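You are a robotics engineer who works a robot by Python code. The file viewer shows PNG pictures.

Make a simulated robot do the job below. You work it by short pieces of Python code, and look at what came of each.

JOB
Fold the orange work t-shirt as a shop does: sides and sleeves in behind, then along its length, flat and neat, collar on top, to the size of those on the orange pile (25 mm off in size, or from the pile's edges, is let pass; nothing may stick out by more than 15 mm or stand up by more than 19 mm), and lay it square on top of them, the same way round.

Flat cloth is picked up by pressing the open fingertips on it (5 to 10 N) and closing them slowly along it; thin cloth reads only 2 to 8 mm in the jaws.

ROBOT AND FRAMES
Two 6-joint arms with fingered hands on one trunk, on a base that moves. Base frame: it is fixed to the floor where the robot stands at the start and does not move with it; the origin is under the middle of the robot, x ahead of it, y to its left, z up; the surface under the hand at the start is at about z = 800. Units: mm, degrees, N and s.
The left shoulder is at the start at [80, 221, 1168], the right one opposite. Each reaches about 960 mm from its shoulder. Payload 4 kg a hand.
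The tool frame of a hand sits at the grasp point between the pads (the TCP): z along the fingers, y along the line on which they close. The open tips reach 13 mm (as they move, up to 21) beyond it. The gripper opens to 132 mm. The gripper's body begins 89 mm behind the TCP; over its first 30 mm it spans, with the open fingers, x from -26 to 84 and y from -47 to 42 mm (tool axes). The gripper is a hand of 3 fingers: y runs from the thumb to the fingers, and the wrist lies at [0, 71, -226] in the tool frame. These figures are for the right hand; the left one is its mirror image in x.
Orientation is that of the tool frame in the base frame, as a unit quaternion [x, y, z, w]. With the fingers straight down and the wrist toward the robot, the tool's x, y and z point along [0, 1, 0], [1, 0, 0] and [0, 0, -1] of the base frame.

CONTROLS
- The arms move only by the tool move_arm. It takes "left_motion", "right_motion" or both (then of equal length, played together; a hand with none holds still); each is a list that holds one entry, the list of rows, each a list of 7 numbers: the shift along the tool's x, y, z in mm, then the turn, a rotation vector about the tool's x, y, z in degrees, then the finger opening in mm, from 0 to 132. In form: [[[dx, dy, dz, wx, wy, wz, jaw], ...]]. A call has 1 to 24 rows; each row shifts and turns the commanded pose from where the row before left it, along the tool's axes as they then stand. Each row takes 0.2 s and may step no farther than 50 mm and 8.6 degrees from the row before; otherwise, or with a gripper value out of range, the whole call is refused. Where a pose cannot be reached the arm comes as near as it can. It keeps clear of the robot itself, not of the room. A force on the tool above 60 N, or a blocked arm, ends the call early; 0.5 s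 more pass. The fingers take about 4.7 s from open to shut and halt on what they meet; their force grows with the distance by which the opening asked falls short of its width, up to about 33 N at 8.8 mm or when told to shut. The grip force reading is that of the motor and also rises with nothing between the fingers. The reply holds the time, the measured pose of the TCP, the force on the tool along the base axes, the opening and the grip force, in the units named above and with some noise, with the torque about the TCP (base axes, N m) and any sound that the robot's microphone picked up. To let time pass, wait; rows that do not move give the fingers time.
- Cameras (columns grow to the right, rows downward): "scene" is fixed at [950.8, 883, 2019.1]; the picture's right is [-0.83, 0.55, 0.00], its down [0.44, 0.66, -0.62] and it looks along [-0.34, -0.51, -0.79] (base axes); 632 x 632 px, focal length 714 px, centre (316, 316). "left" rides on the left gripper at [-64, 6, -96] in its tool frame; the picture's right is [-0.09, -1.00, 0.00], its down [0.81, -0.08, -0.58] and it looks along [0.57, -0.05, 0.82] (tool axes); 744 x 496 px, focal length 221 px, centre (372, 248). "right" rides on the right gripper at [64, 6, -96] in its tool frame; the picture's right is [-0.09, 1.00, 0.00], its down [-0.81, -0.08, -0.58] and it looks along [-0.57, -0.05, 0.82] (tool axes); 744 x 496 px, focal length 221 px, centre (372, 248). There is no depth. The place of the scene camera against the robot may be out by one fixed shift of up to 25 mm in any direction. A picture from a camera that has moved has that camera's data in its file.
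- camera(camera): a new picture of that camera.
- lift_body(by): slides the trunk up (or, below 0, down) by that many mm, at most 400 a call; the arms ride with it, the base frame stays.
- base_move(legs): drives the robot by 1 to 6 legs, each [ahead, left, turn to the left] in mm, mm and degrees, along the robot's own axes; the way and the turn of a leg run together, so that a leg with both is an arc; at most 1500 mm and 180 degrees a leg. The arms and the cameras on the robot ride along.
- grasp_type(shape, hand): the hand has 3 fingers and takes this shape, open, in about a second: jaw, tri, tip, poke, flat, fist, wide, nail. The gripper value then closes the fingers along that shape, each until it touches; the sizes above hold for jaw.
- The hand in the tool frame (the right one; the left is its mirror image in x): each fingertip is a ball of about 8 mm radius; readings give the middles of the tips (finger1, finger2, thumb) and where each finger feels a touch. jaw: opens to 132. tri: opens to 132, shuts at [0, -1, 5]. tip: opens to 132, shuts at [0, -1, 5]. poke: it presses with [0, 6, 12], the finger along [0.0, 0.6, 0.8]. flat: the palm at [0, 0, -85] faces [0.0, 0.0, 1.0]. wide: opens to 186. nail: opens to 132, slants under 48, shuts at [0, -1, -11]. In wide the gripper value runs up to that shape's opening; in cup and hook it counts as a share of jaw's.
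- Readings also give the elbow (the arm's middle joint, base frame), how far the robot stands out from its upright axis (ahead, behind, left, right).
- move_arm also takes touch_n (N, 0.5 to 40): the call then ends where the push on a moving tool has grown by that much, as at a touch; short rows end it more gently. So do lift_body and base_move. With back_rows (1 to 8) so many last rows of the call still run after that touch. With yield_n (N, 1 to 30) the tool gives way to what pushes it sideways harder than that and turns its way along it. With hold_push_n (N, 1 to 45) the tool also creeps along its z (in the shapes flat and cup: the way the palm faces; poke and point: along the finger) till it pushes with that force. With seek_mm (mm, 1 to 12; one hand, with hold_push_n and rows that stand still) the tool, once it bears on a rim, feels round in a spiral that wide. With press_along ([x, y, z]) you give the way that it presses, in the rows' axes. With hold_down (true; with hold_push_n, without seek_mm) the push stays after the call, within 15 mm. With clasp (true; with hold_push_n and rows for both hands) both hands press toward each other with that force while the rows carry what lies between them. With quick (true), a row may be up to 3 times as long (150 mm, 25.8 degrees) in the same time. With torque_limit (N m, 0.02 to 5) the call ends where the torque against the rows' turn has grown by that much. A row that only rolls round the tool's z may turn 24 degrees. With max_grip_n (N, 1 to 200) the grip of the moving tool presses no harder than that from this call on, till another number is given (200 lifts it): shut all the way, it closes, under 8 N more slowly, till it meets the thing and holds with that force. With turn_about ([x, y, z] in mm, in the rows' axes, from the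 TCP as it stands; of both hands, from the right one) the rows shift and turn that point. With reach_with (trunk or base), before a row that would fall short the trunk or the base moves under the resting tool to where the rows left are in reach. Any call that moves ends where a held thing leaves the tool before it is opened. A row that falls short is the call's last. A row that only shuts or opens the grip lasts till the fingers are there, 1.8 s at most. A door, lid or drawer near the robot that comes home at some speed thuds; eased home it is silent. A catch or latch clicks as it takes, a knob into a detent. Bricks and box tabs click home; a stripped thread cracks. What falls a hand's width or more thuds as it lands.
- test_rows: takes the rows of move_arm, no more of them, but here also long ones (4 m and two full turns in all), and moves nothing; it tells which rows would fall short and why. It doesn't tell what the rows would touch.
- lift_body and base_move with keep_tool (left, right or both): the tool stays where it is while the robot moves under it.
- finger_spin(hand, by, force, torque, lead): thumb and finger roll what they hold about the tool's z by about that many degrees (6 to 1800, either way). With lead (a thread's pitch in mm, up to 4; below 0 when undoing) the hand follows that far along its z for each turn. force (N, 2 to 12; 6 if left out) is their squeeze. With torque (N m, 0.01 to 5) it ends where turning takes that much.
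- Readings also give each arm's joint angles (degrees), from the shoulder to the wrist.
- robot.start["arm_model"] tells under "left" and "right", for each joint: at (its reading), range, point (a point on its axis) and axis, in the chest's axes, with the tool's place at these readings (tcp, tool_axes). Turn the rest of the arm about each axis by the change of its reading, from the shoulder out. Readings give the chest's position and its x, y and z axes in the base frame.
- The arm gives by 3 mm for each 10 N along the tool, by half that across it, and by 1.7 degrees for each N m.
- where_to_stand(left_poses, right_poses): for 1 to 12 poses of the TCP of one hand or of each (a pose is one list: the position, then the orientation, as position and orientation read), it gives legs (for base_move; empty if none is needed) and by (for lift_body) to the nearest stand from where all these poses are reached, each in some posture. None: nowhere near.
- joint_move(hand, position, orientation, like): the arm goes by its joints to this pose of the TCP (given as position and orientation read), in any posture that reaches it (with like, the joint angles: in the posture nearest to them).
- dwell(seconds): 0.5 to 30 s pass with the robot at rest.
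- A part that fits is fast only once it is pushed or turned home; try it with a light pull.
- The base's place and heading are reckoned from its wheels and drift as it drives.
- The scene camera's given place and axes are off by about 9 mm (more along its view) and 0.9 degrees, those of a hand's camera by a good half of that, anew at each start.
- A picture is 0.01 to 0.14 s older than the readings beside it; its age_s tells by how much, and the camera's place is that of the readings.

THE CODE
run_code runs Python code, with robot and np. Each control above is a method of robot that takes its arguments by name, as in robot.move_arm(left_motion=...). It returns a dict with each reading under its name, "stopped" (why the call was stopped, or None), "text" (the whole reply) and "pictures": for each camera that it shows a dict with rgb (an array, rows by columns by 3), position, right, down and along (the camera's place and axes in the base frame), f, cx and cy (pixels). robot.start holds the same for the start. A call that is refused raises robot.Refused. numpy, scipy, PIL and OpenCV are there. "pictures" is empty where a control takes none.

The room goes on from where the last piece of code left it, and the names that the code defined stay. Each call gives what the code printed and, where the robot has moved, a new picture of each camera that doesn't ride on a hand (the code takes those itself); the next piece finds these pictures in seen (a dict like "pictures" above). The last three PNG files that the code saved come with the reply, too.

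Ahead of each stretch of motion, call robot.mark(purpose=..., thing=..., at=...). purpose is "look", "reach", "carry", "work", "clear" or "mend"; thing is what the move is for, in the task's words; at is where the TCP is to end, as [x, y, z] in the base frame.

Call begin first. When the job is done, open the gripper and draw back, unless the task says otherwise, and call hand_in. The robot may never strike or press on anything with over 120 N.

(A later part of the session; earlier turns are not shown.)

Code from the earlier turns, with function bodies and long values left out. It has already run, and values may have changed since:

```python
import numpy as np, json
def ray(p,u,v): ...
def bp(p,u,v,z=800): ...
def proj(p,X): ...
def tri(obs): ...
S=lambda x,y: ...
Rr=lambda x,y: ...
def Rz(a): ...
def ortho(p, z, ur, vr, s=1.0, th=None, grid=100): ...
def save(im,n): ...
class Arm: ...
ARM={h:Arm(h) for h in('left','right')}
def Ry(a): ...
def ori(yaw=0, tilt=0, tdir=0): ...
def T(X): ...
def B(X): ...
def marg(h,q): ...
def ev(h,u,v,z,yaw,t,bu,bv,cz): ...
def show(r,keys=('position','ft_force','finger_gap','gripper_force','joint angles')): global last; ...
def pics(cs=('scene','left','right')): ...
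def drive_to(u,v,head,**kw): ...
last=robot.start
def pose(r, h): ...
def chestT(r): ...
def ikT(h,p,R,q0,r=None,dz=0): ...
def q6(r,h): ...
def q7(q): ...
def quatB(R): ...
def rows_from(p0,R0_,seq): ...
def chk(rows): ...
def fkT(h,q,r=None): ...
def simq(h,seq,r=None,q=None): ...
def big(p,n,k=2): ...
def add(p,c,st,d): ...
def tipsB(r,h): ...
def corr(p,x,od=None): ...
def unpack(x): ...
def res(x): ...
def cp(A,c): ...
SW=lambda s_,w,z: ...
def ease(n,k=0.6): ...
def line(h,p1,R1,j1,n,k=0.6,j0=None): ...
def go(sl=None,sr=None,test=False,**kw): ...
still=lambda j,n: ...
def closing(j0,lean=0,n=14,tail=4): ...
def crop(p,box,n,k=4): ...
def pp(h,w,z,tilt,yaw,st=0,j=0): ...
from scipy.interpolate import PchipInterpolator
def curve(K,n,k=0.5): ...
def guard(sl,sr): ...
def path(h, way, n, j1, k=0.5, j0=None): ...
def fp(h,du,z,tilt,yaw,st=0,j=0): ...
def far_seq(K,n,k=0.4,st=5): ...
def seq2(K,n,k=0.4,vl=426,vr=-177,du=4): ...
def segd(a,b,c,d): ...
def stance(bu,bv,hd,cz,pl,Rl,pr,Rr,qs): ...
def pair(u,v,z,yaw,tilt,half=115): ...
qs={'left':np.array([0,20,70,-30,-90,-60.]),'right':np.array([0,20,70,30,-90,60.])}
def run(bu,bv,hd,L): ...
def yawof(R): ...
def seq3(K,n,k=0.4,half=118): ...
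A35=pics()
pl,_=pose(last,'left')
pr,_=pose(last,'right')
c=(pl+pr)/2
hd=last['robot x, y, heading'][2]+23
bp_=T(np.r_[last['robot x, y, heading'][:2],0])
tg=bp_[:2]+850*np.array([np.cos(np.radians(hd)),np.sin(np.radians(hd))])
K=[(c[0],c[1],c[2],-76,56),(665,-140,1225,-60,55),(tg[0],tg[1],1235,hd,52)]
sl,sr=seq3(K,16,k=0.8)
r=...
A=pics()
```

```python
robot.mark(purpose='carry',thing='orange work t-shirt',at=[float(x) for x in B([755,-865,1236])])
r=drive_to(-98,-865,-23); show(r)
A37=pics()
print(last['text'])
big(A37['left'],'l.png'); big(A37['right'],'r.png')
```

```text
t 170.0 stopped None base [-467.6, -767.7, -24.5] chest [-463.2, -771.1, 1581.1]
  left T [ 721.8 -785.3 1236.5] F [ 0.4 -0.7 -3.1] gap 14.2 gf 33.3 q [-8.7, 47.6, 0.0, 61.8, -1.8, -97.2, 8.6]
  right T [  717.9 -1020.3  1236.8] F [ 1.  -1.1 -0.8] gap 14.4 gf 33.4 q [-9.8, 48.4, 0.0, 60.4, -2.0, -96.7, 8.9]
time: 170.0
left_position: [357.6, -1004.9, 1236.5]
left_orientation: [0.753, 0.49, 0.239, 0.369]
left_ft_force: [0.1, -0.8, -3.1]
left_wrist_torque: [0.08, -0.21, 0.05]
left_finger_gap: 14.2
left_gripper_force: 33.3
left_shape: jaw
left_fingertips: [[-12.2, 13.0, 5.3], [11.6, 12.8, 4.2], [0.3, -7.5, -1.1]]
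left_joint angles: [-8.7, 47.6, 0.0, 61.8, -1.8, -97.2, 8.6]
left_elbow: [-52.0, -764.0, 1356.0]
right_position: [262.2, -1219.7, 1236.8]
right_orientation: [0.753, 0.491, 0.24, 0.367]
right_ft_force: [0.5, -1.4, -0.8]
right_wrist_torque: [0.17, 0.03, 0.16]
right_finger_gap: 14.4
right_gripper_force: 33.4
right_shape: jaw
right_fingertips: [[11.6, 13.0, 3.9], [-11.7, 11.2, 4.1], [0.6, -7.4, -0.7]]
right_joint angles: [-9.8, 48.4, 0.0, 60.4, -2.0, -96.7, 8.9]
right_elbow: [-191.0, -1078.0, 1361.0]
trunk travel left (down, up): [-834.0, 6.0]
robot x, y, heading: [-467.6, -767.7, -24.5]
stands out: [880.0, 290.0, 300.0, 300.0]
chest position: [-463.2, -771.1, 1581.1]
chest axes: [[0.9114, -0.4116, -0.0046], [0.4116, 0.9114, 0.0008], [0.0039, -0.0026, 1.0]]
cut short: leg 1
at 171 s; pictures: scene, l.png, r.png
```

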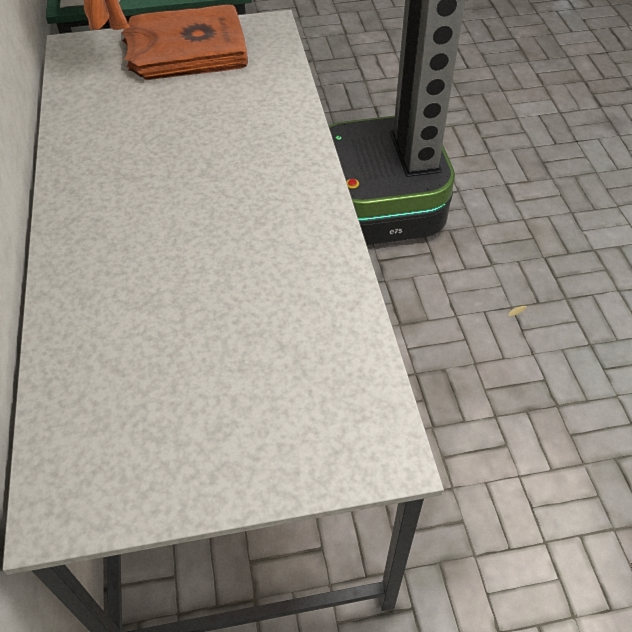

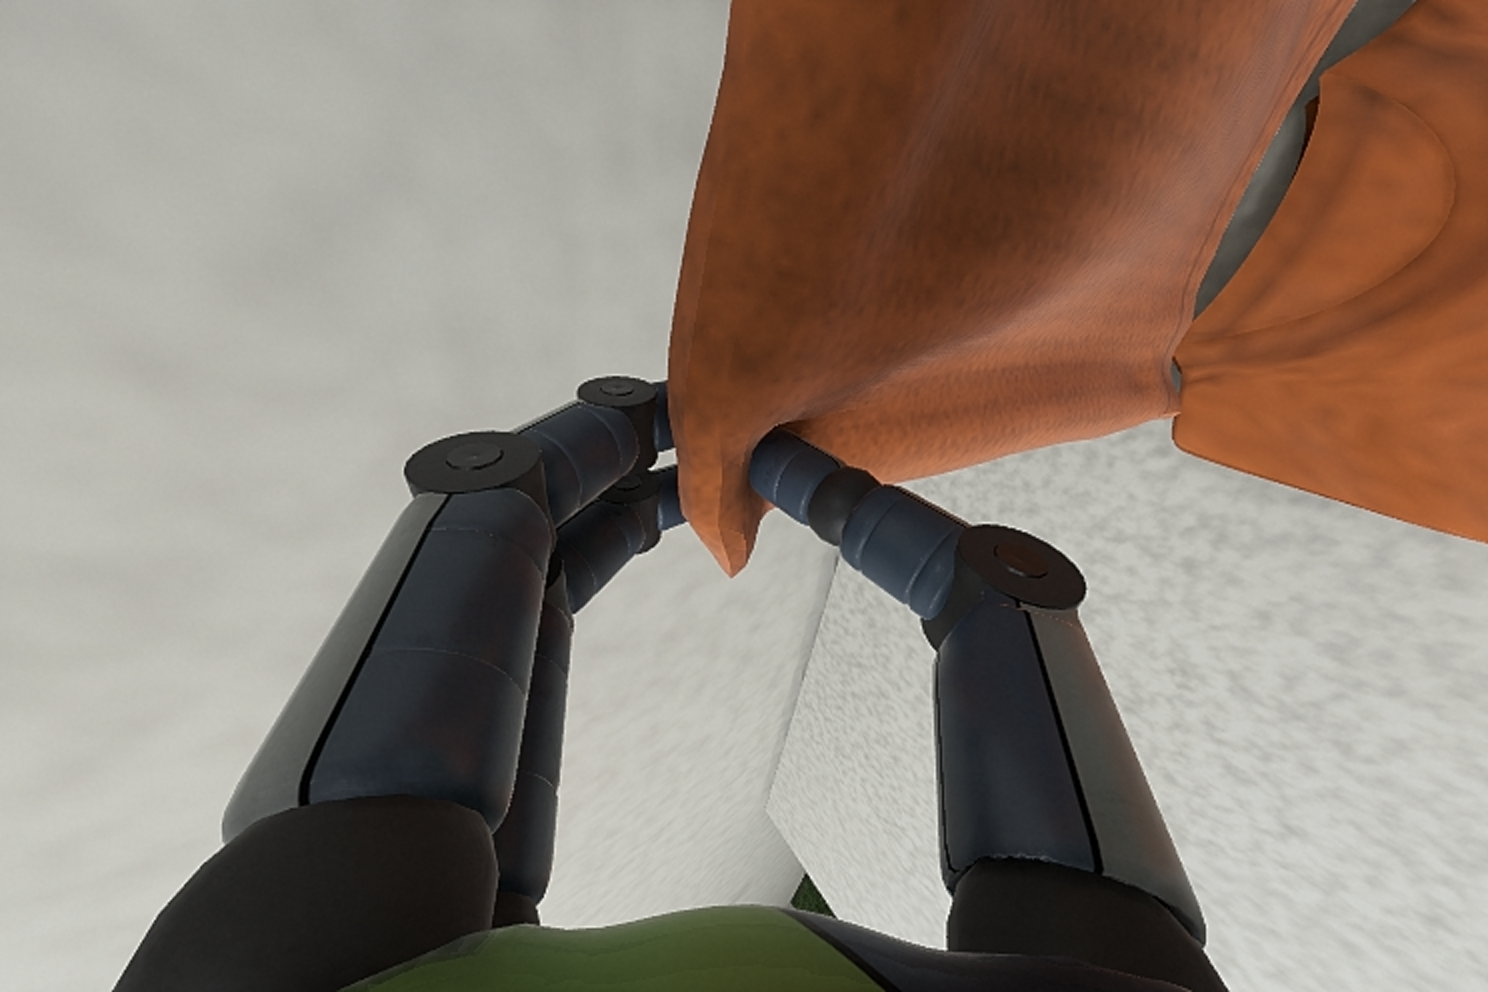

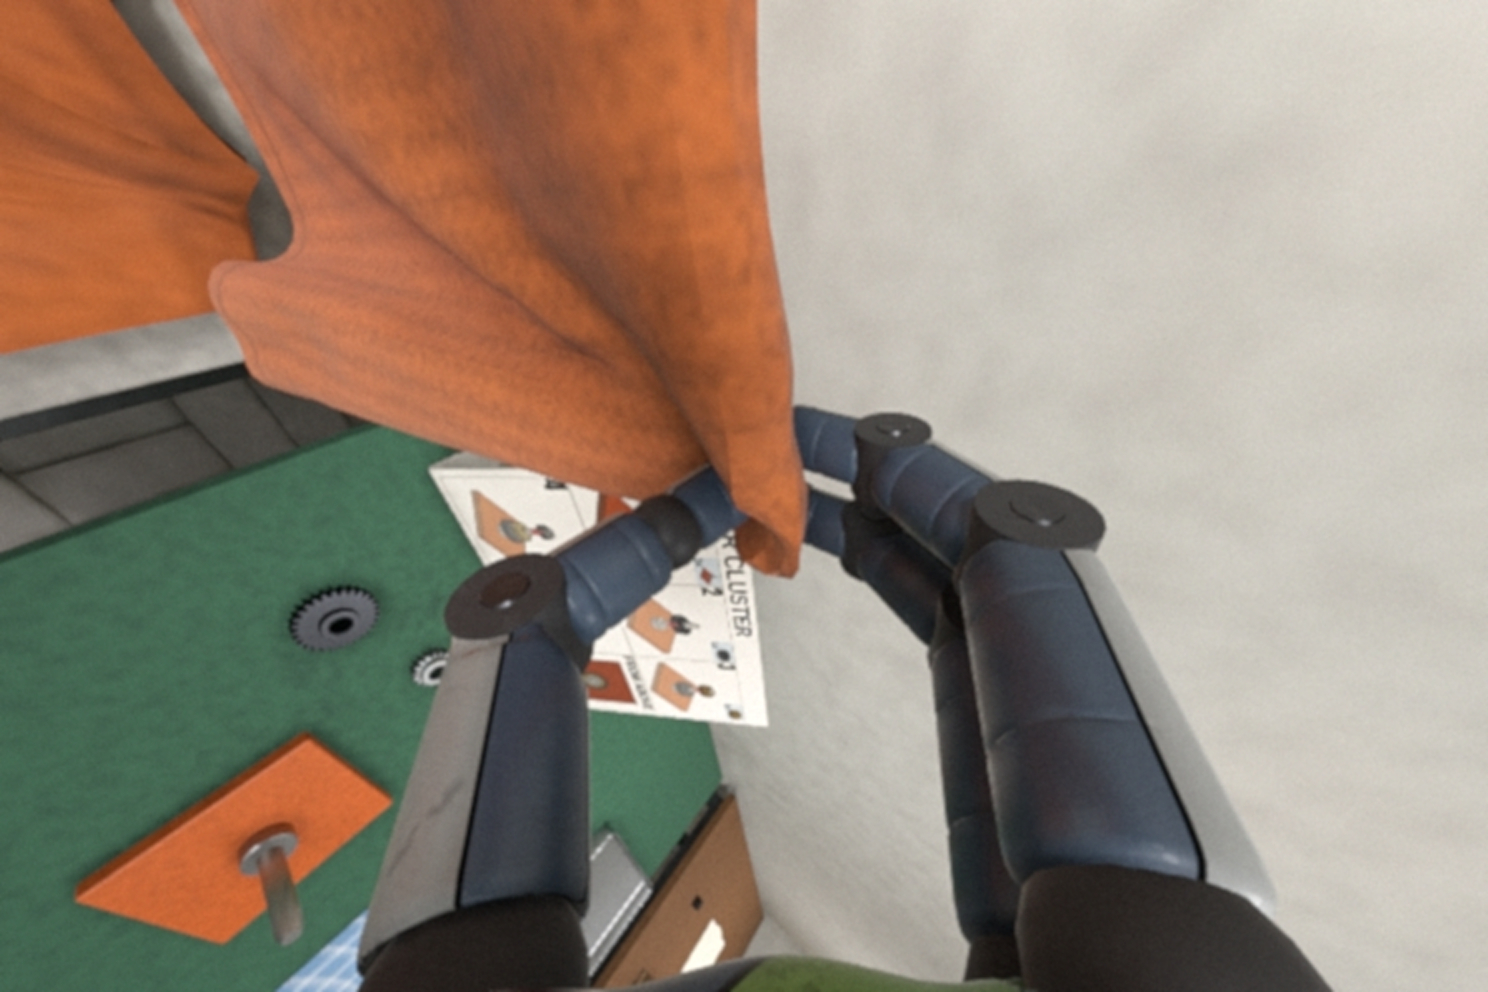

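```python
print({k:v for k,v in r.items() if k not in('pictures','text') and not k.startswith(('left','right'))})
L=cp(A37,'left');Rr=cp(A37,'right');S=cp(A37,'scene')
a=ortho(L,848,(250,900),(-1150,-600),1.3,grid=50);b=ortho(Rr,848,(250,900),(-1150,-600),1.3,grid=50)
save(np.hstack([a,b]),'o.png')
a=ortho(L,803,(150,1050),(-1150,-550),1.1,grid=50);b=ortho(Rr,803,(150,1050),(-1150,-550),1.1,grid=50)
save(np.hstack([a,b]),'o2.png')
crop(A37['scene'],(40,0,300,110),'c.png',6)
```

```text
{'stopped': None, 'time': 170.0, 'trunk travel left (down, up)': [-834.0, 6.0], 'robot x, y, heading': [-467.6, -767.7, -24.5], 'stands out': [880.0, 290.0, 300.0, 300.0], 'chest position': [-463.2, -771.1, 1581.1], 'chest axes': [[0.9114, -0.4116, -0.0046], [0.4116, 0.9114, 0.0008], [0.0039, -0.0026, 1.0]], 'cut short': 'leg 1'}
at 171 s; pictures: o.png, o2.png, c.png
```

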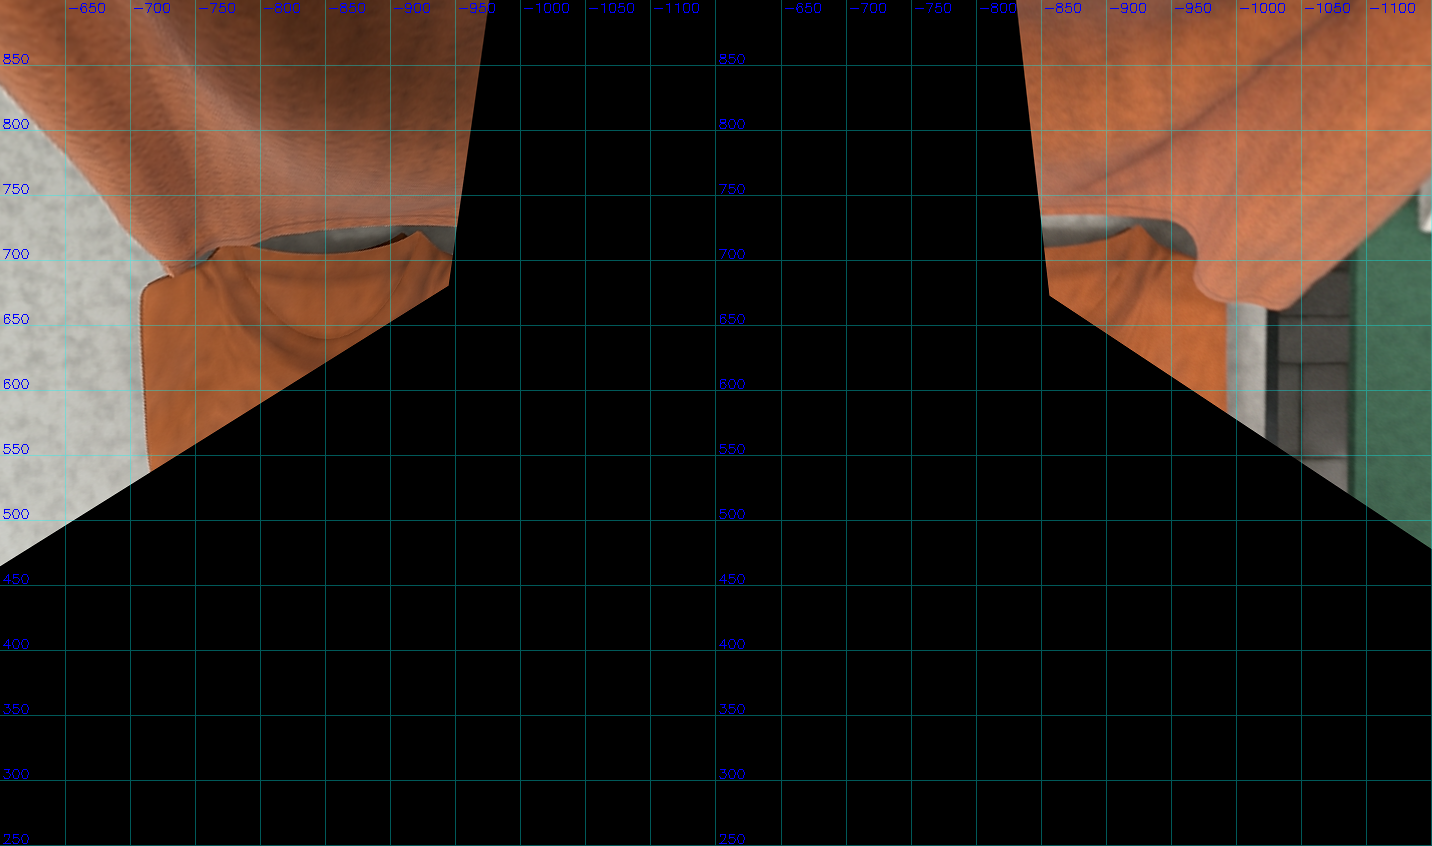

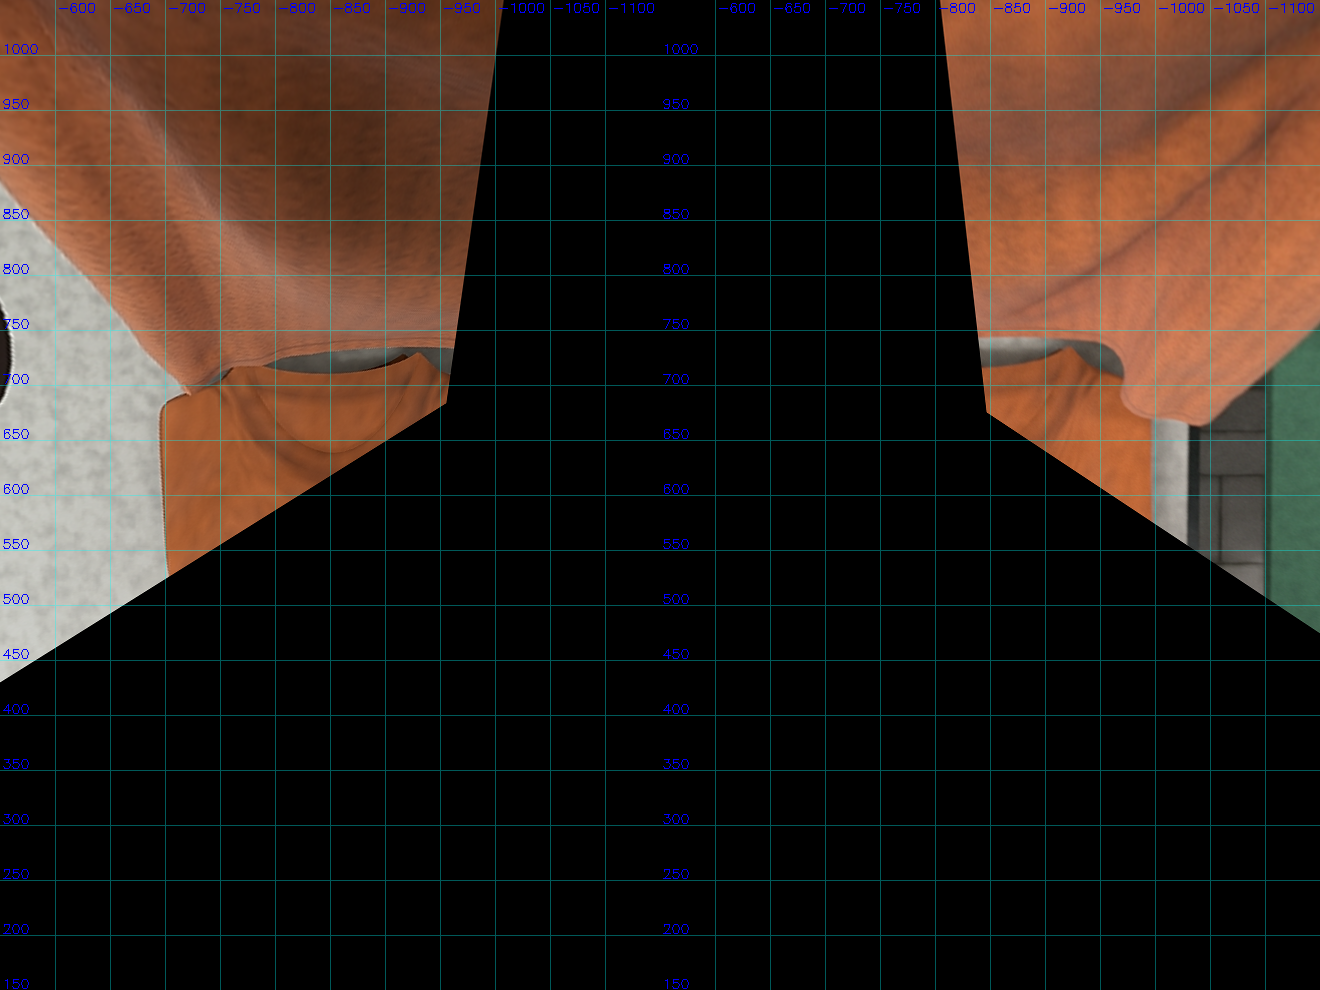

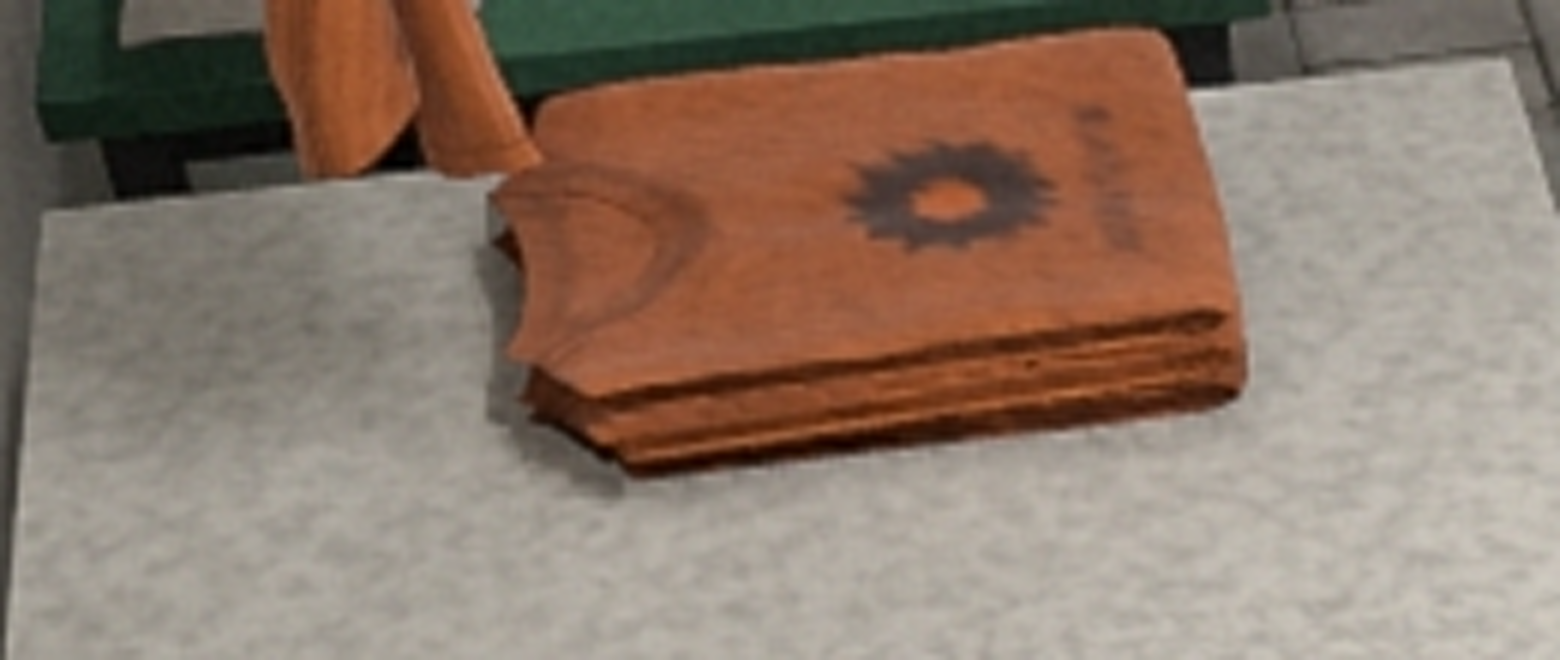

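```python
save(ortho(S,848,(300,850),(-1100,-650),2,grid=50),'o.png')
a=ortho(L,848,(520,780),(-1050,-680),3.5,grid=50);b=ortho(Rr,848,(520,780),(-1050,-680),3.5,grid=50)
save(np.vstack([a,b]),'o2.png')
print(T(L['position']),T(Rr['position']))
bu,bv=T([*last['robot x, y, heading'][:2],0])[:2]; print(bu,bv)
qs={h:np.array(last[h+'_joint angles']) for h in('left','right')} if 0 else qs
print(qs)
for hd in(-1.5,):
    try:
        run(bu,bv,hd,[(1581,(778,-851,1200,1,55)),(1581,(778,-851,1128,1,55)),(1581,(778,-851,1128,1,50)),(1581,(682,-851,1120,1,50)),(1581,(530,-851,980,1,42)),(1581,(430,-851,885,1,38)),(1581,(382,-851,872,1,35))])
    except Exception as e: print(e)
```

```text
[ 647.5 -837.4 1303. ] [ 646.  -953.2 1299.3]
-130.46378213314568 -889.3774516770229
{'left': array([  0.,  20.,  70., -30., -90., -60.]), 'right': array([  0.,  20.,  70.,  30., -90.,  60.])}
1581 (778, -851, 1200, 1, 55) 30 -4 233 [ -4.  59.  32.  -2. -76.   7.] [-13.  69.  12.  -3. -65.  11.] elb [ 291. -705. 1420.] [  296. -1040.  1480.]
1581 (778, -851, 1128, 1, 55) -1 -25 237 [ -4.  63.  12.  -2. -59.   7.] [-13.  63.  12.  -3. -58.  11.] elb [ 301. -706. 1443.] [  285. -1043.  1445.]
1581 (778, -851, 1128, 1, 50) -11 -34 239 [ -4.  64.  12.  -1. -64.   7.] [-13.  64.  12.  -2. -63.  11.] elb [ 304. -705. 1450.] [  287. -1044.  1451.]
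1581 (682, -851, 1120, 1, 50) -54 -30 213 [ -5.  67.   2.  -2. -64.   9.] [-15.  67.   2.  -3. -62.  14.] elb [ 309. -713. 1469.] [  291. -1030.  1471.]
1581 (530, -851, 980, 1, 42) -92 -69 189 [ -7.  53.   2.  -1. -60.  11.] [-18.  54.   2.  -1. -59.  18.] elb [ 270. -718. 1385.] [  251. -1019.  1390.]
1581 (430, -851, 885, 1, 38) -93 -71 185 [ -9.  41.   2.  -0. -51.  12.] [-22.  43.   2.  -0. -52.  21.] elb [ 223. -720. 1324.] [  206. -1015.  1333.]
1581 (382, -851, 872, 1, 35) -108 -85 175 [-10.  38.   2.   0. -53.  13.] [-24.  40.   2.   1. -53.  22.] elb [ 210. -723. 1312.] [  193. -1010.  1321.]
at 171 s; pictures: o.png, o2.png
```

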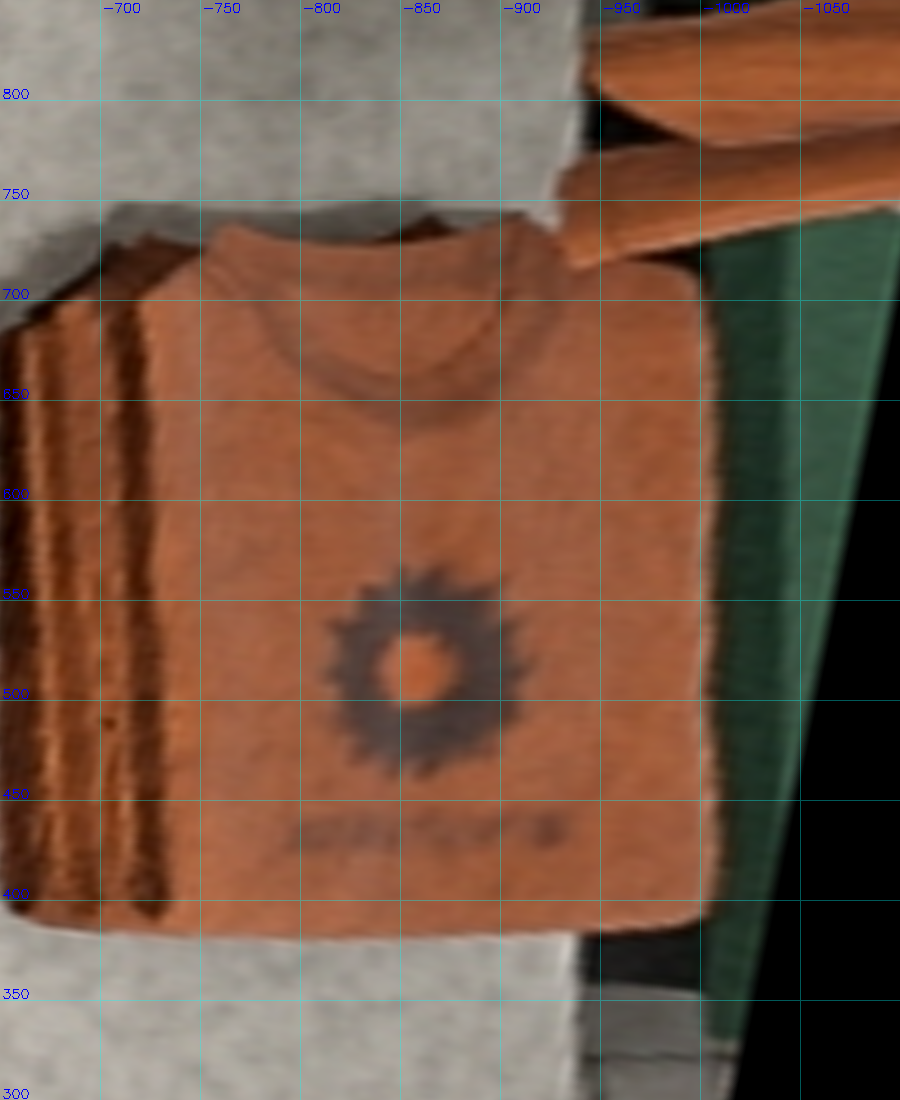

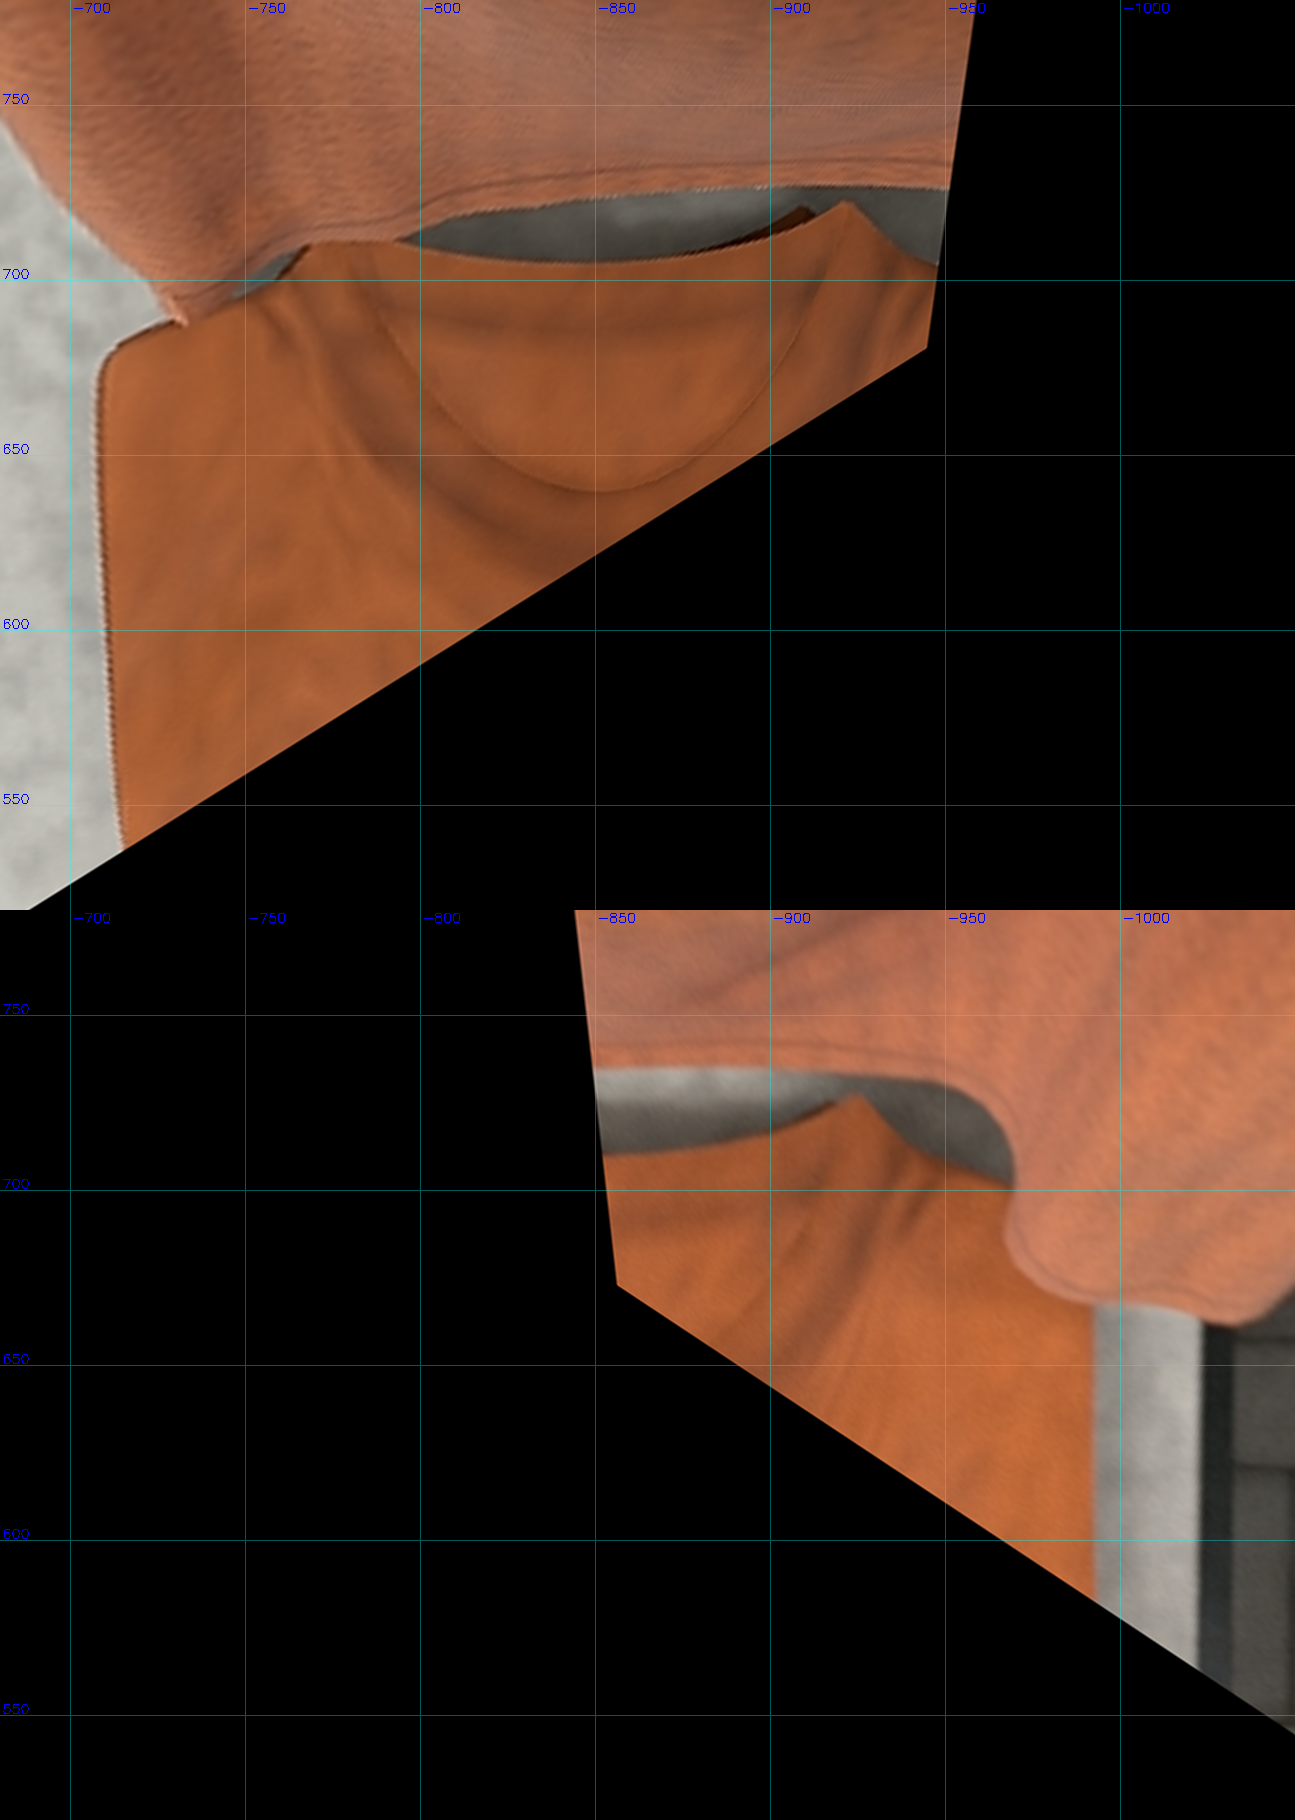

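```python
print({h:ARM[h].__dict__.get('rng',ARM[h].__dict__.keys()) for h in ARM})
for cz in(1473,1440,1410):
    run(bu,bv,-1.5,[(1581,(778,-851,1236,1,55)),(cz,(778,-851,1128,1,55)),(cz,(682,-851,1120,1,55)),(cz,(600,-851,1050,1,50)),(cz,(530,-851,980,1,45)),(cz,(430,-851,885,1,38)),(cz,(382,-851,872,1,35))]);print()
```

```text
{'left': array([[-107.,  107.],
       [ -66.,  124.],
       [   2.,  147.],
       [-164.,  164.],
       [-115.,  115.],
       [-172.,  172.]]), 'right': array([[-107.,  107.],
       [ -66.,  124.],
       [   2.,  147.],
       [-164.,  164.],
       [-115.,  115.],
       [-172.,  172.]])}
1581 (778, -851, 1236, 1, 55) 33 4 231 [ -4.  58.  39.  -2. -82.   7.] [-13.  71.  12.  -3. -68.  11.] elb [ 289. -705. 1417.] [  300. -1039.  1499.]
1473 (778, -851, 1128, 1, 55) 33 4 231 [ -4.  58.  39.  -2. -82.   7.] [-13.  71.  12.  -3. -68.  11.] elb [ 289. -705. 1309.] [  300. -1039.  1391.]
1473 (682, -851, 1120, 1, 55) 16 -70 217 [ -5.  38.  76.  -2. -99.   7.] [-15.  76.   2.  -4. -70.  15.] elb [ 211. -701. 1201.] [  302. -1023.  1418.]
1473 (600, -851, 1050, 1, 50) 12 -106 213 [  -6.   25.   88.   -1. -103.    8.] [-17.  70.   2.  -4. -73.  18.] elb [ 144. -696. 1150.] [  292. -1013.  1380.]
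1473 (530, -851, 980, 1, 45) 12 -124 209 [  -7.   15.   93.   -1. -103.    9.] [-19.  63.   2.  -3. -73.  20.] elb [  85. -690. 1121.] [  275. -1007.  1338.]
1473 (430, -851, 885, 1, 38) 16 -135 202 [ -8.   2.  95.   0. -99.  11.] [-22.  53.   2.  -1. -69.  22.] elb [   6. -680. 1101.] [ 241. -999. 1277.]
1473 (382, -851, 872, 1, 35) 14 -151 200 [  -9.   -3.   99.    1. -101.   12.] [-24.  50.   2.   1. -72.  24.] elb [ -30. -675. 1097.] [ 229. -993. 1264.]

1581 (778, -851, 1236, 1, 55) 33 4 231 [ -4.  58.  39.  -2. -82.   7.] [-13.  71.  12.  -3. -68.  11.] elb [ 289. -705. 1417.] [  300. -1039.  1499.]
1440 (778, -851, 1128, 1, 55) 28 10 230 [ -4.  59.  43.  -2. -87.   6.] [-13.  74.  12.  -3. -72.  11.] elb [ 291. -705. 1280.] [  304. -1038.  1375.]
1440 (682, -851, 1120, 1, 55) 11 -76 218 [  -5.   40.   79.   -2. -104.    7.] [-15.  79.   2.  -4. -74.  15.] elb [ 219. -702. 1177.] [  304. -1023.  1404.]
1440 (600, -851, 1050, 1, 50) 7 -115 215 [  -6.   27.   91.   -1. -108.    8.] [-17.  73.   2.  -3. -77.  18.] elb [ 153. -697. 1123.] [  296. -1012.  1367.]
1440 (530, -851, 980, 1, 45) 7 -135 211 [  -7.   16.   97.   -1. -108.    9.] [-19.  66.   2.  -2. -78.  20.] elb [  92. -691. 1091.] [  282. -1005.  1325.]
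1440 (430, -851, 885, 1, 38) 10 -151 204 [  -8.    3.  100.    0. -105.   11.] [-22.  56.   2.  -1. -75.  23.] elb [   8. -681. 1068.] [ 251. -996. 1262.]
1440 (382, -851, 872, 1, 35) 8 -168 202 [  -9.   -3.  105.    1. -107.   12.] [-24.  54.   2.   1. -78.  24.] elb [ -28. -675. 1064.] [ 240. -988. 1249.]

1581 (778, -851, 1236, 1, 55) 33 4 231 [ -4.  58.  39.  -2. -82.   7.] [-13.  71.  12.  -3. -68.  11.] elb [ 289. -705. 1417.] [  300. -1039.  1499.]
1410 (778, -851, 1128, 1, 55) 24 23 230 [ -4.  60.  46.  -2. -91.   6.] [-13.  70.  25.  -3. -81.  11.] elb [ 294. -705. 1257.] [  299. -1039.  1321.]
1410 (682, -851, 1120, 1, 55) 8 11 230 [  -5.   42.   80.   -2. -107.    7.] [ -15.   46.   72.   -3. -104.   11.] elb [ 228. -703. 1156.] [  229. -1043.  1179.]
1410 (600, -851, 1050, 1, 50) 3 6 230 [  -6.   28.   93.   -1. -112.    8.] [ -17.   33.   86.   -3. -109.   13.] elb [ 163. -699. 1100.] [  168. -1051.  1116.]
1410 (530, -851, 980, 1, 45) 2 5 230 [  -7.   18.  100.   -1. -113.    9.] [ -18.   22.   93.   -1. -110.   15.] elb [ 101. -693. 1065.] [  111. -1062.  1078.]
1410 (430, -851, 885, 1, 38) 5 7 230 [  -8.    3.  104.    0. -110.   11.] [ -21.    9.   98.    1. -108.   19.] elb [  12. -682. 1039.] [   30. -1081.  1045.]
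1410 (382, -851, 872, 1, 35) 3 4 230 [  -9.   -2.  109.    1. -112.   12.] [ -23.    3.  103.    2. -111.   21.] elb [ -24. -676. 1034.] [   -3. -1091.  1038.]
at 171 s; pictures: none, as the robot has not moved
```

```python
pl,_=pose(last,'left');pr,_=pose(last,'right');c=(pl+pr)/2
yaw0=np.degrees(np.arctan2(-(pl-pr)[0],(pl-pr)[1]));print(c,yaw0,np.linalg.norm(pl-pr))
sl,sr=seq3([(c[0],c[1],c[2],yaw0,52),(772,-850,1228,1.3,55)],7,k=0.7)
if guard(sl,sr):
    robot.mark(purpose='carry',thing='orange work t-shirt',at=[float(x) for x in B([772,-850,1135])])
    go(sl,sr)
    r=robot.lift_body(by=-85); show(r)
    A38=pics()
    L=cp(A38,'left');RC=cp(A38,'right')
    a=ortho(L,848,(450,900),(-1100,-620),1.6,grid=50);b=ortho(RC,848,(450,900),(-1100,-620),1.6,grid=50)
    save(np.hstack([a,b]),'o.png')
    crop(A38['scene'],(20,0,280,130),'c.png',6)
    save(np.hstack([A38['left']['rgb'],A38['right']['rgb']]),'lr.png')
```

```text
[ 719.9 -902.8 1236.7] -0.9476378138135509 235.03252966344903
t 173.5 stopped None base [-467.5, -767.4, -24.5] chest [-462.5, -769.4, 1581.1]
  left T [ 769.5 -730.7 1228.4] F [ 0.1 -0.9 -3.2] gap 14.1 gf 32.9 q [-4.2, 54.0, 0.0, 46.8, -1.7, -85.6, 6.7]
  right T [ 777.9 -965.4 1227. ] F [ 0.7 -1.7  0. ] gap 14.2 gf 32.9 q [-13.1, 66.3, 0.0, 22.2, -2.9, -73.5, 11.0]
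t 175.4 stopped None base [-467.5, -767.5, -24.5] chest [-462.9, -769.1, 1497.2]
  left T [ 769.1 -730.8 1143.2] F [ 0.7 -0.7 -3.5] gap 14.1 gf 33.2 q [-4.2, 54.1, 0.0, 46.6, -1.7, -85.4, 6.7]
  right T [ 776.9 -966.2 1142.6] F [ 0.9 -1.  -0.1] gap 14.2 gf 33.1 q [-13.0, 65.8, 0.0, 23.0, -2.9, -73.9, 10.9]
at 176 s; pictures: scene, o.png, c.png, lr.png
```

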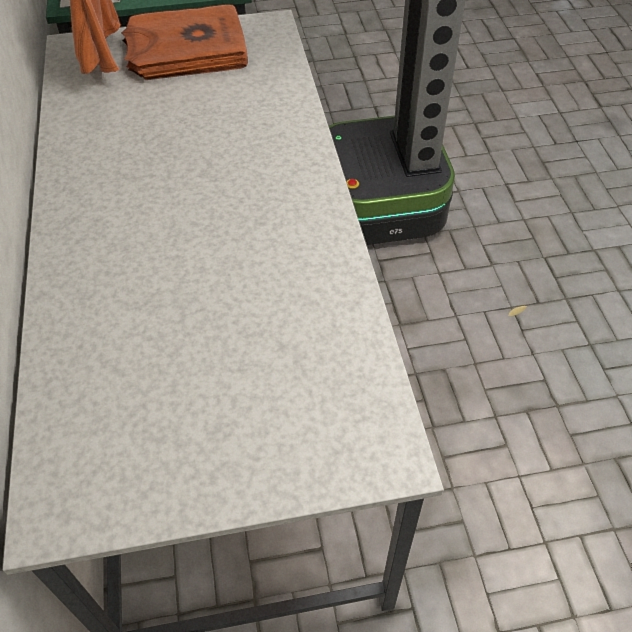

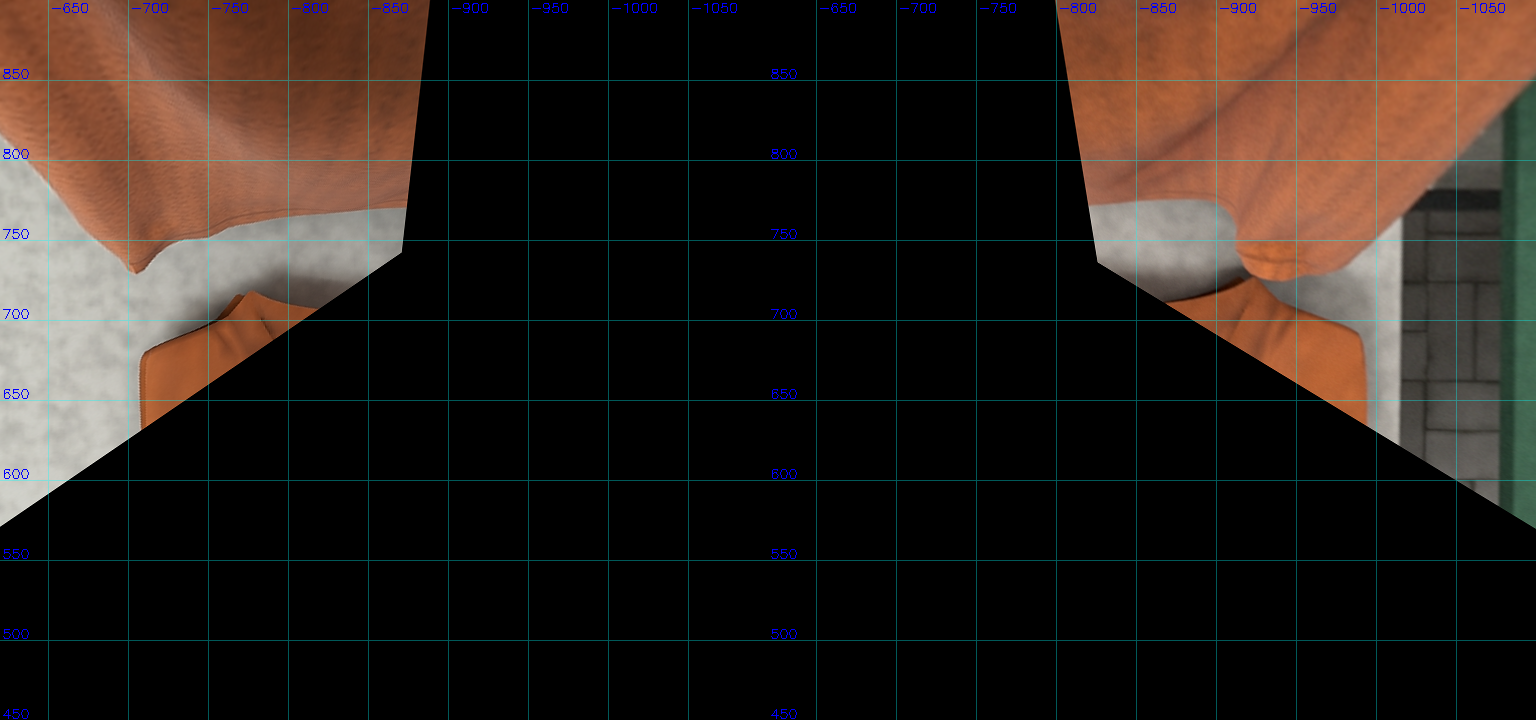

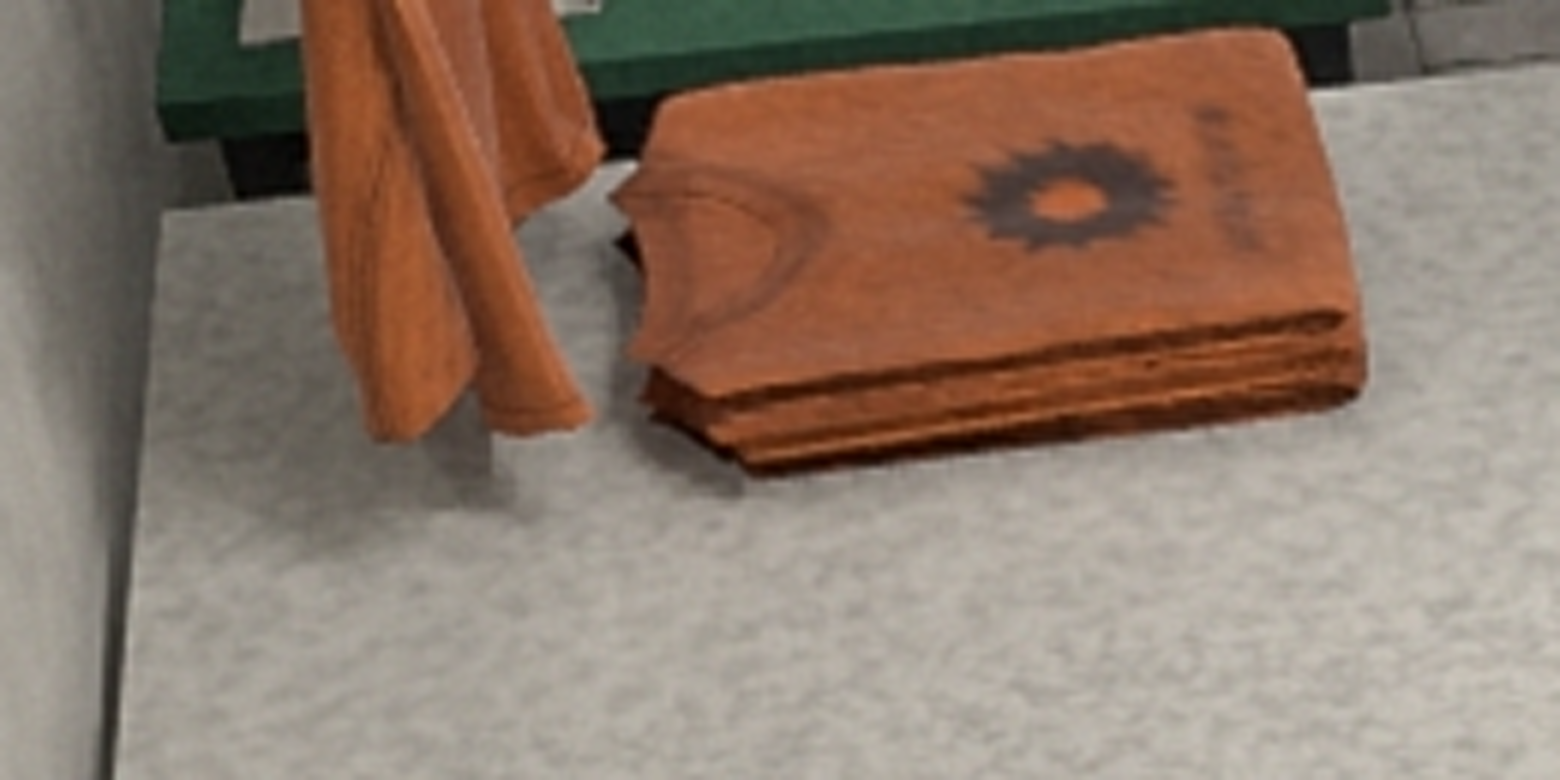

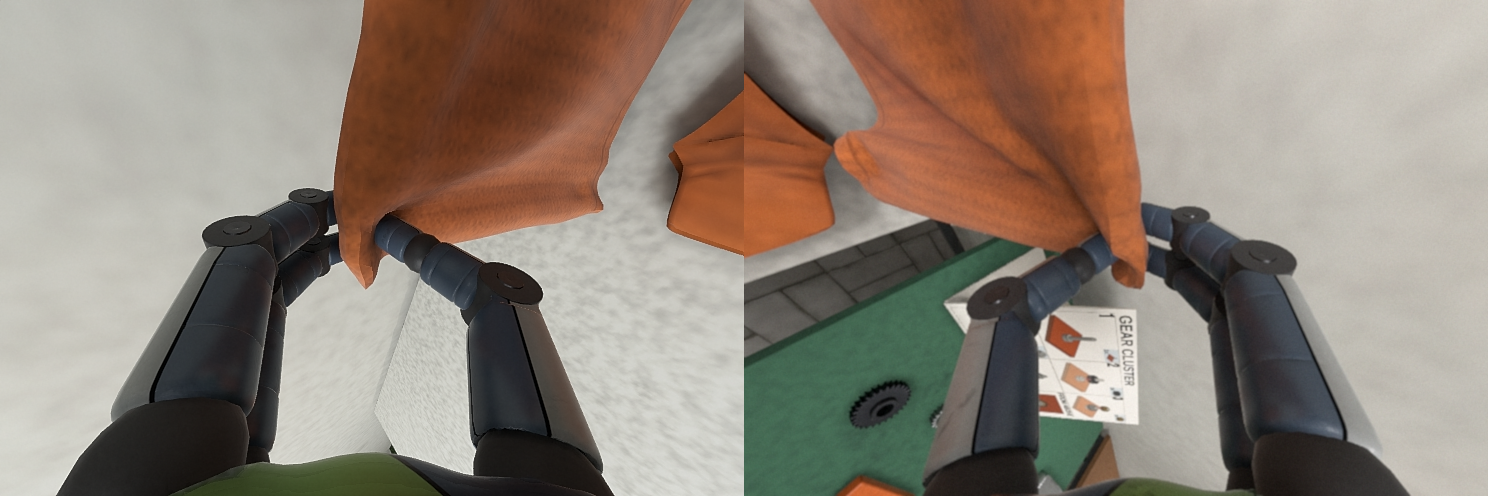

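```python
def scn(A,du=-18.,dv=14.):
    S=dict(cp(A,'scene')); S['position']=np.array(S['position'])+B([du,dv,0]); return S
S=scn(A38)
crop(A38['left'],(540,100,744,280),'l.png',6)
crop(A38['right'],(0,60,220,240),'r.png',6)
print(tri([(S,118.8,69.4),(L,602,210)]))
print(tri([(S,125.3,59.3),(L,669,152)]))
print(tri([(S,121.6,33),(RC,90,145)]))
print(tri([(S,120.5,25.5),(RC,92,146)]))
```

```text
(array([ 400.7, -934.3,  845.5]), [array([ 1.5, -0.1]), array([-4.3, -1.2])])
(array([ 361.2, -989.6,  834.9]), [array([ 0.3, -0. ]), array([-1.3, -0.2])])
(array([  310.9, -1134.2,   831.7]), [array([-0.3,  0. ]), array([-1.7,  0.3])])
(array([  309.5, -1133.2,   856.4]), [array([-0.5,  0. ]), array([-2.4,  0.4])])
at 176 s; pictures: l.png, r.png
```

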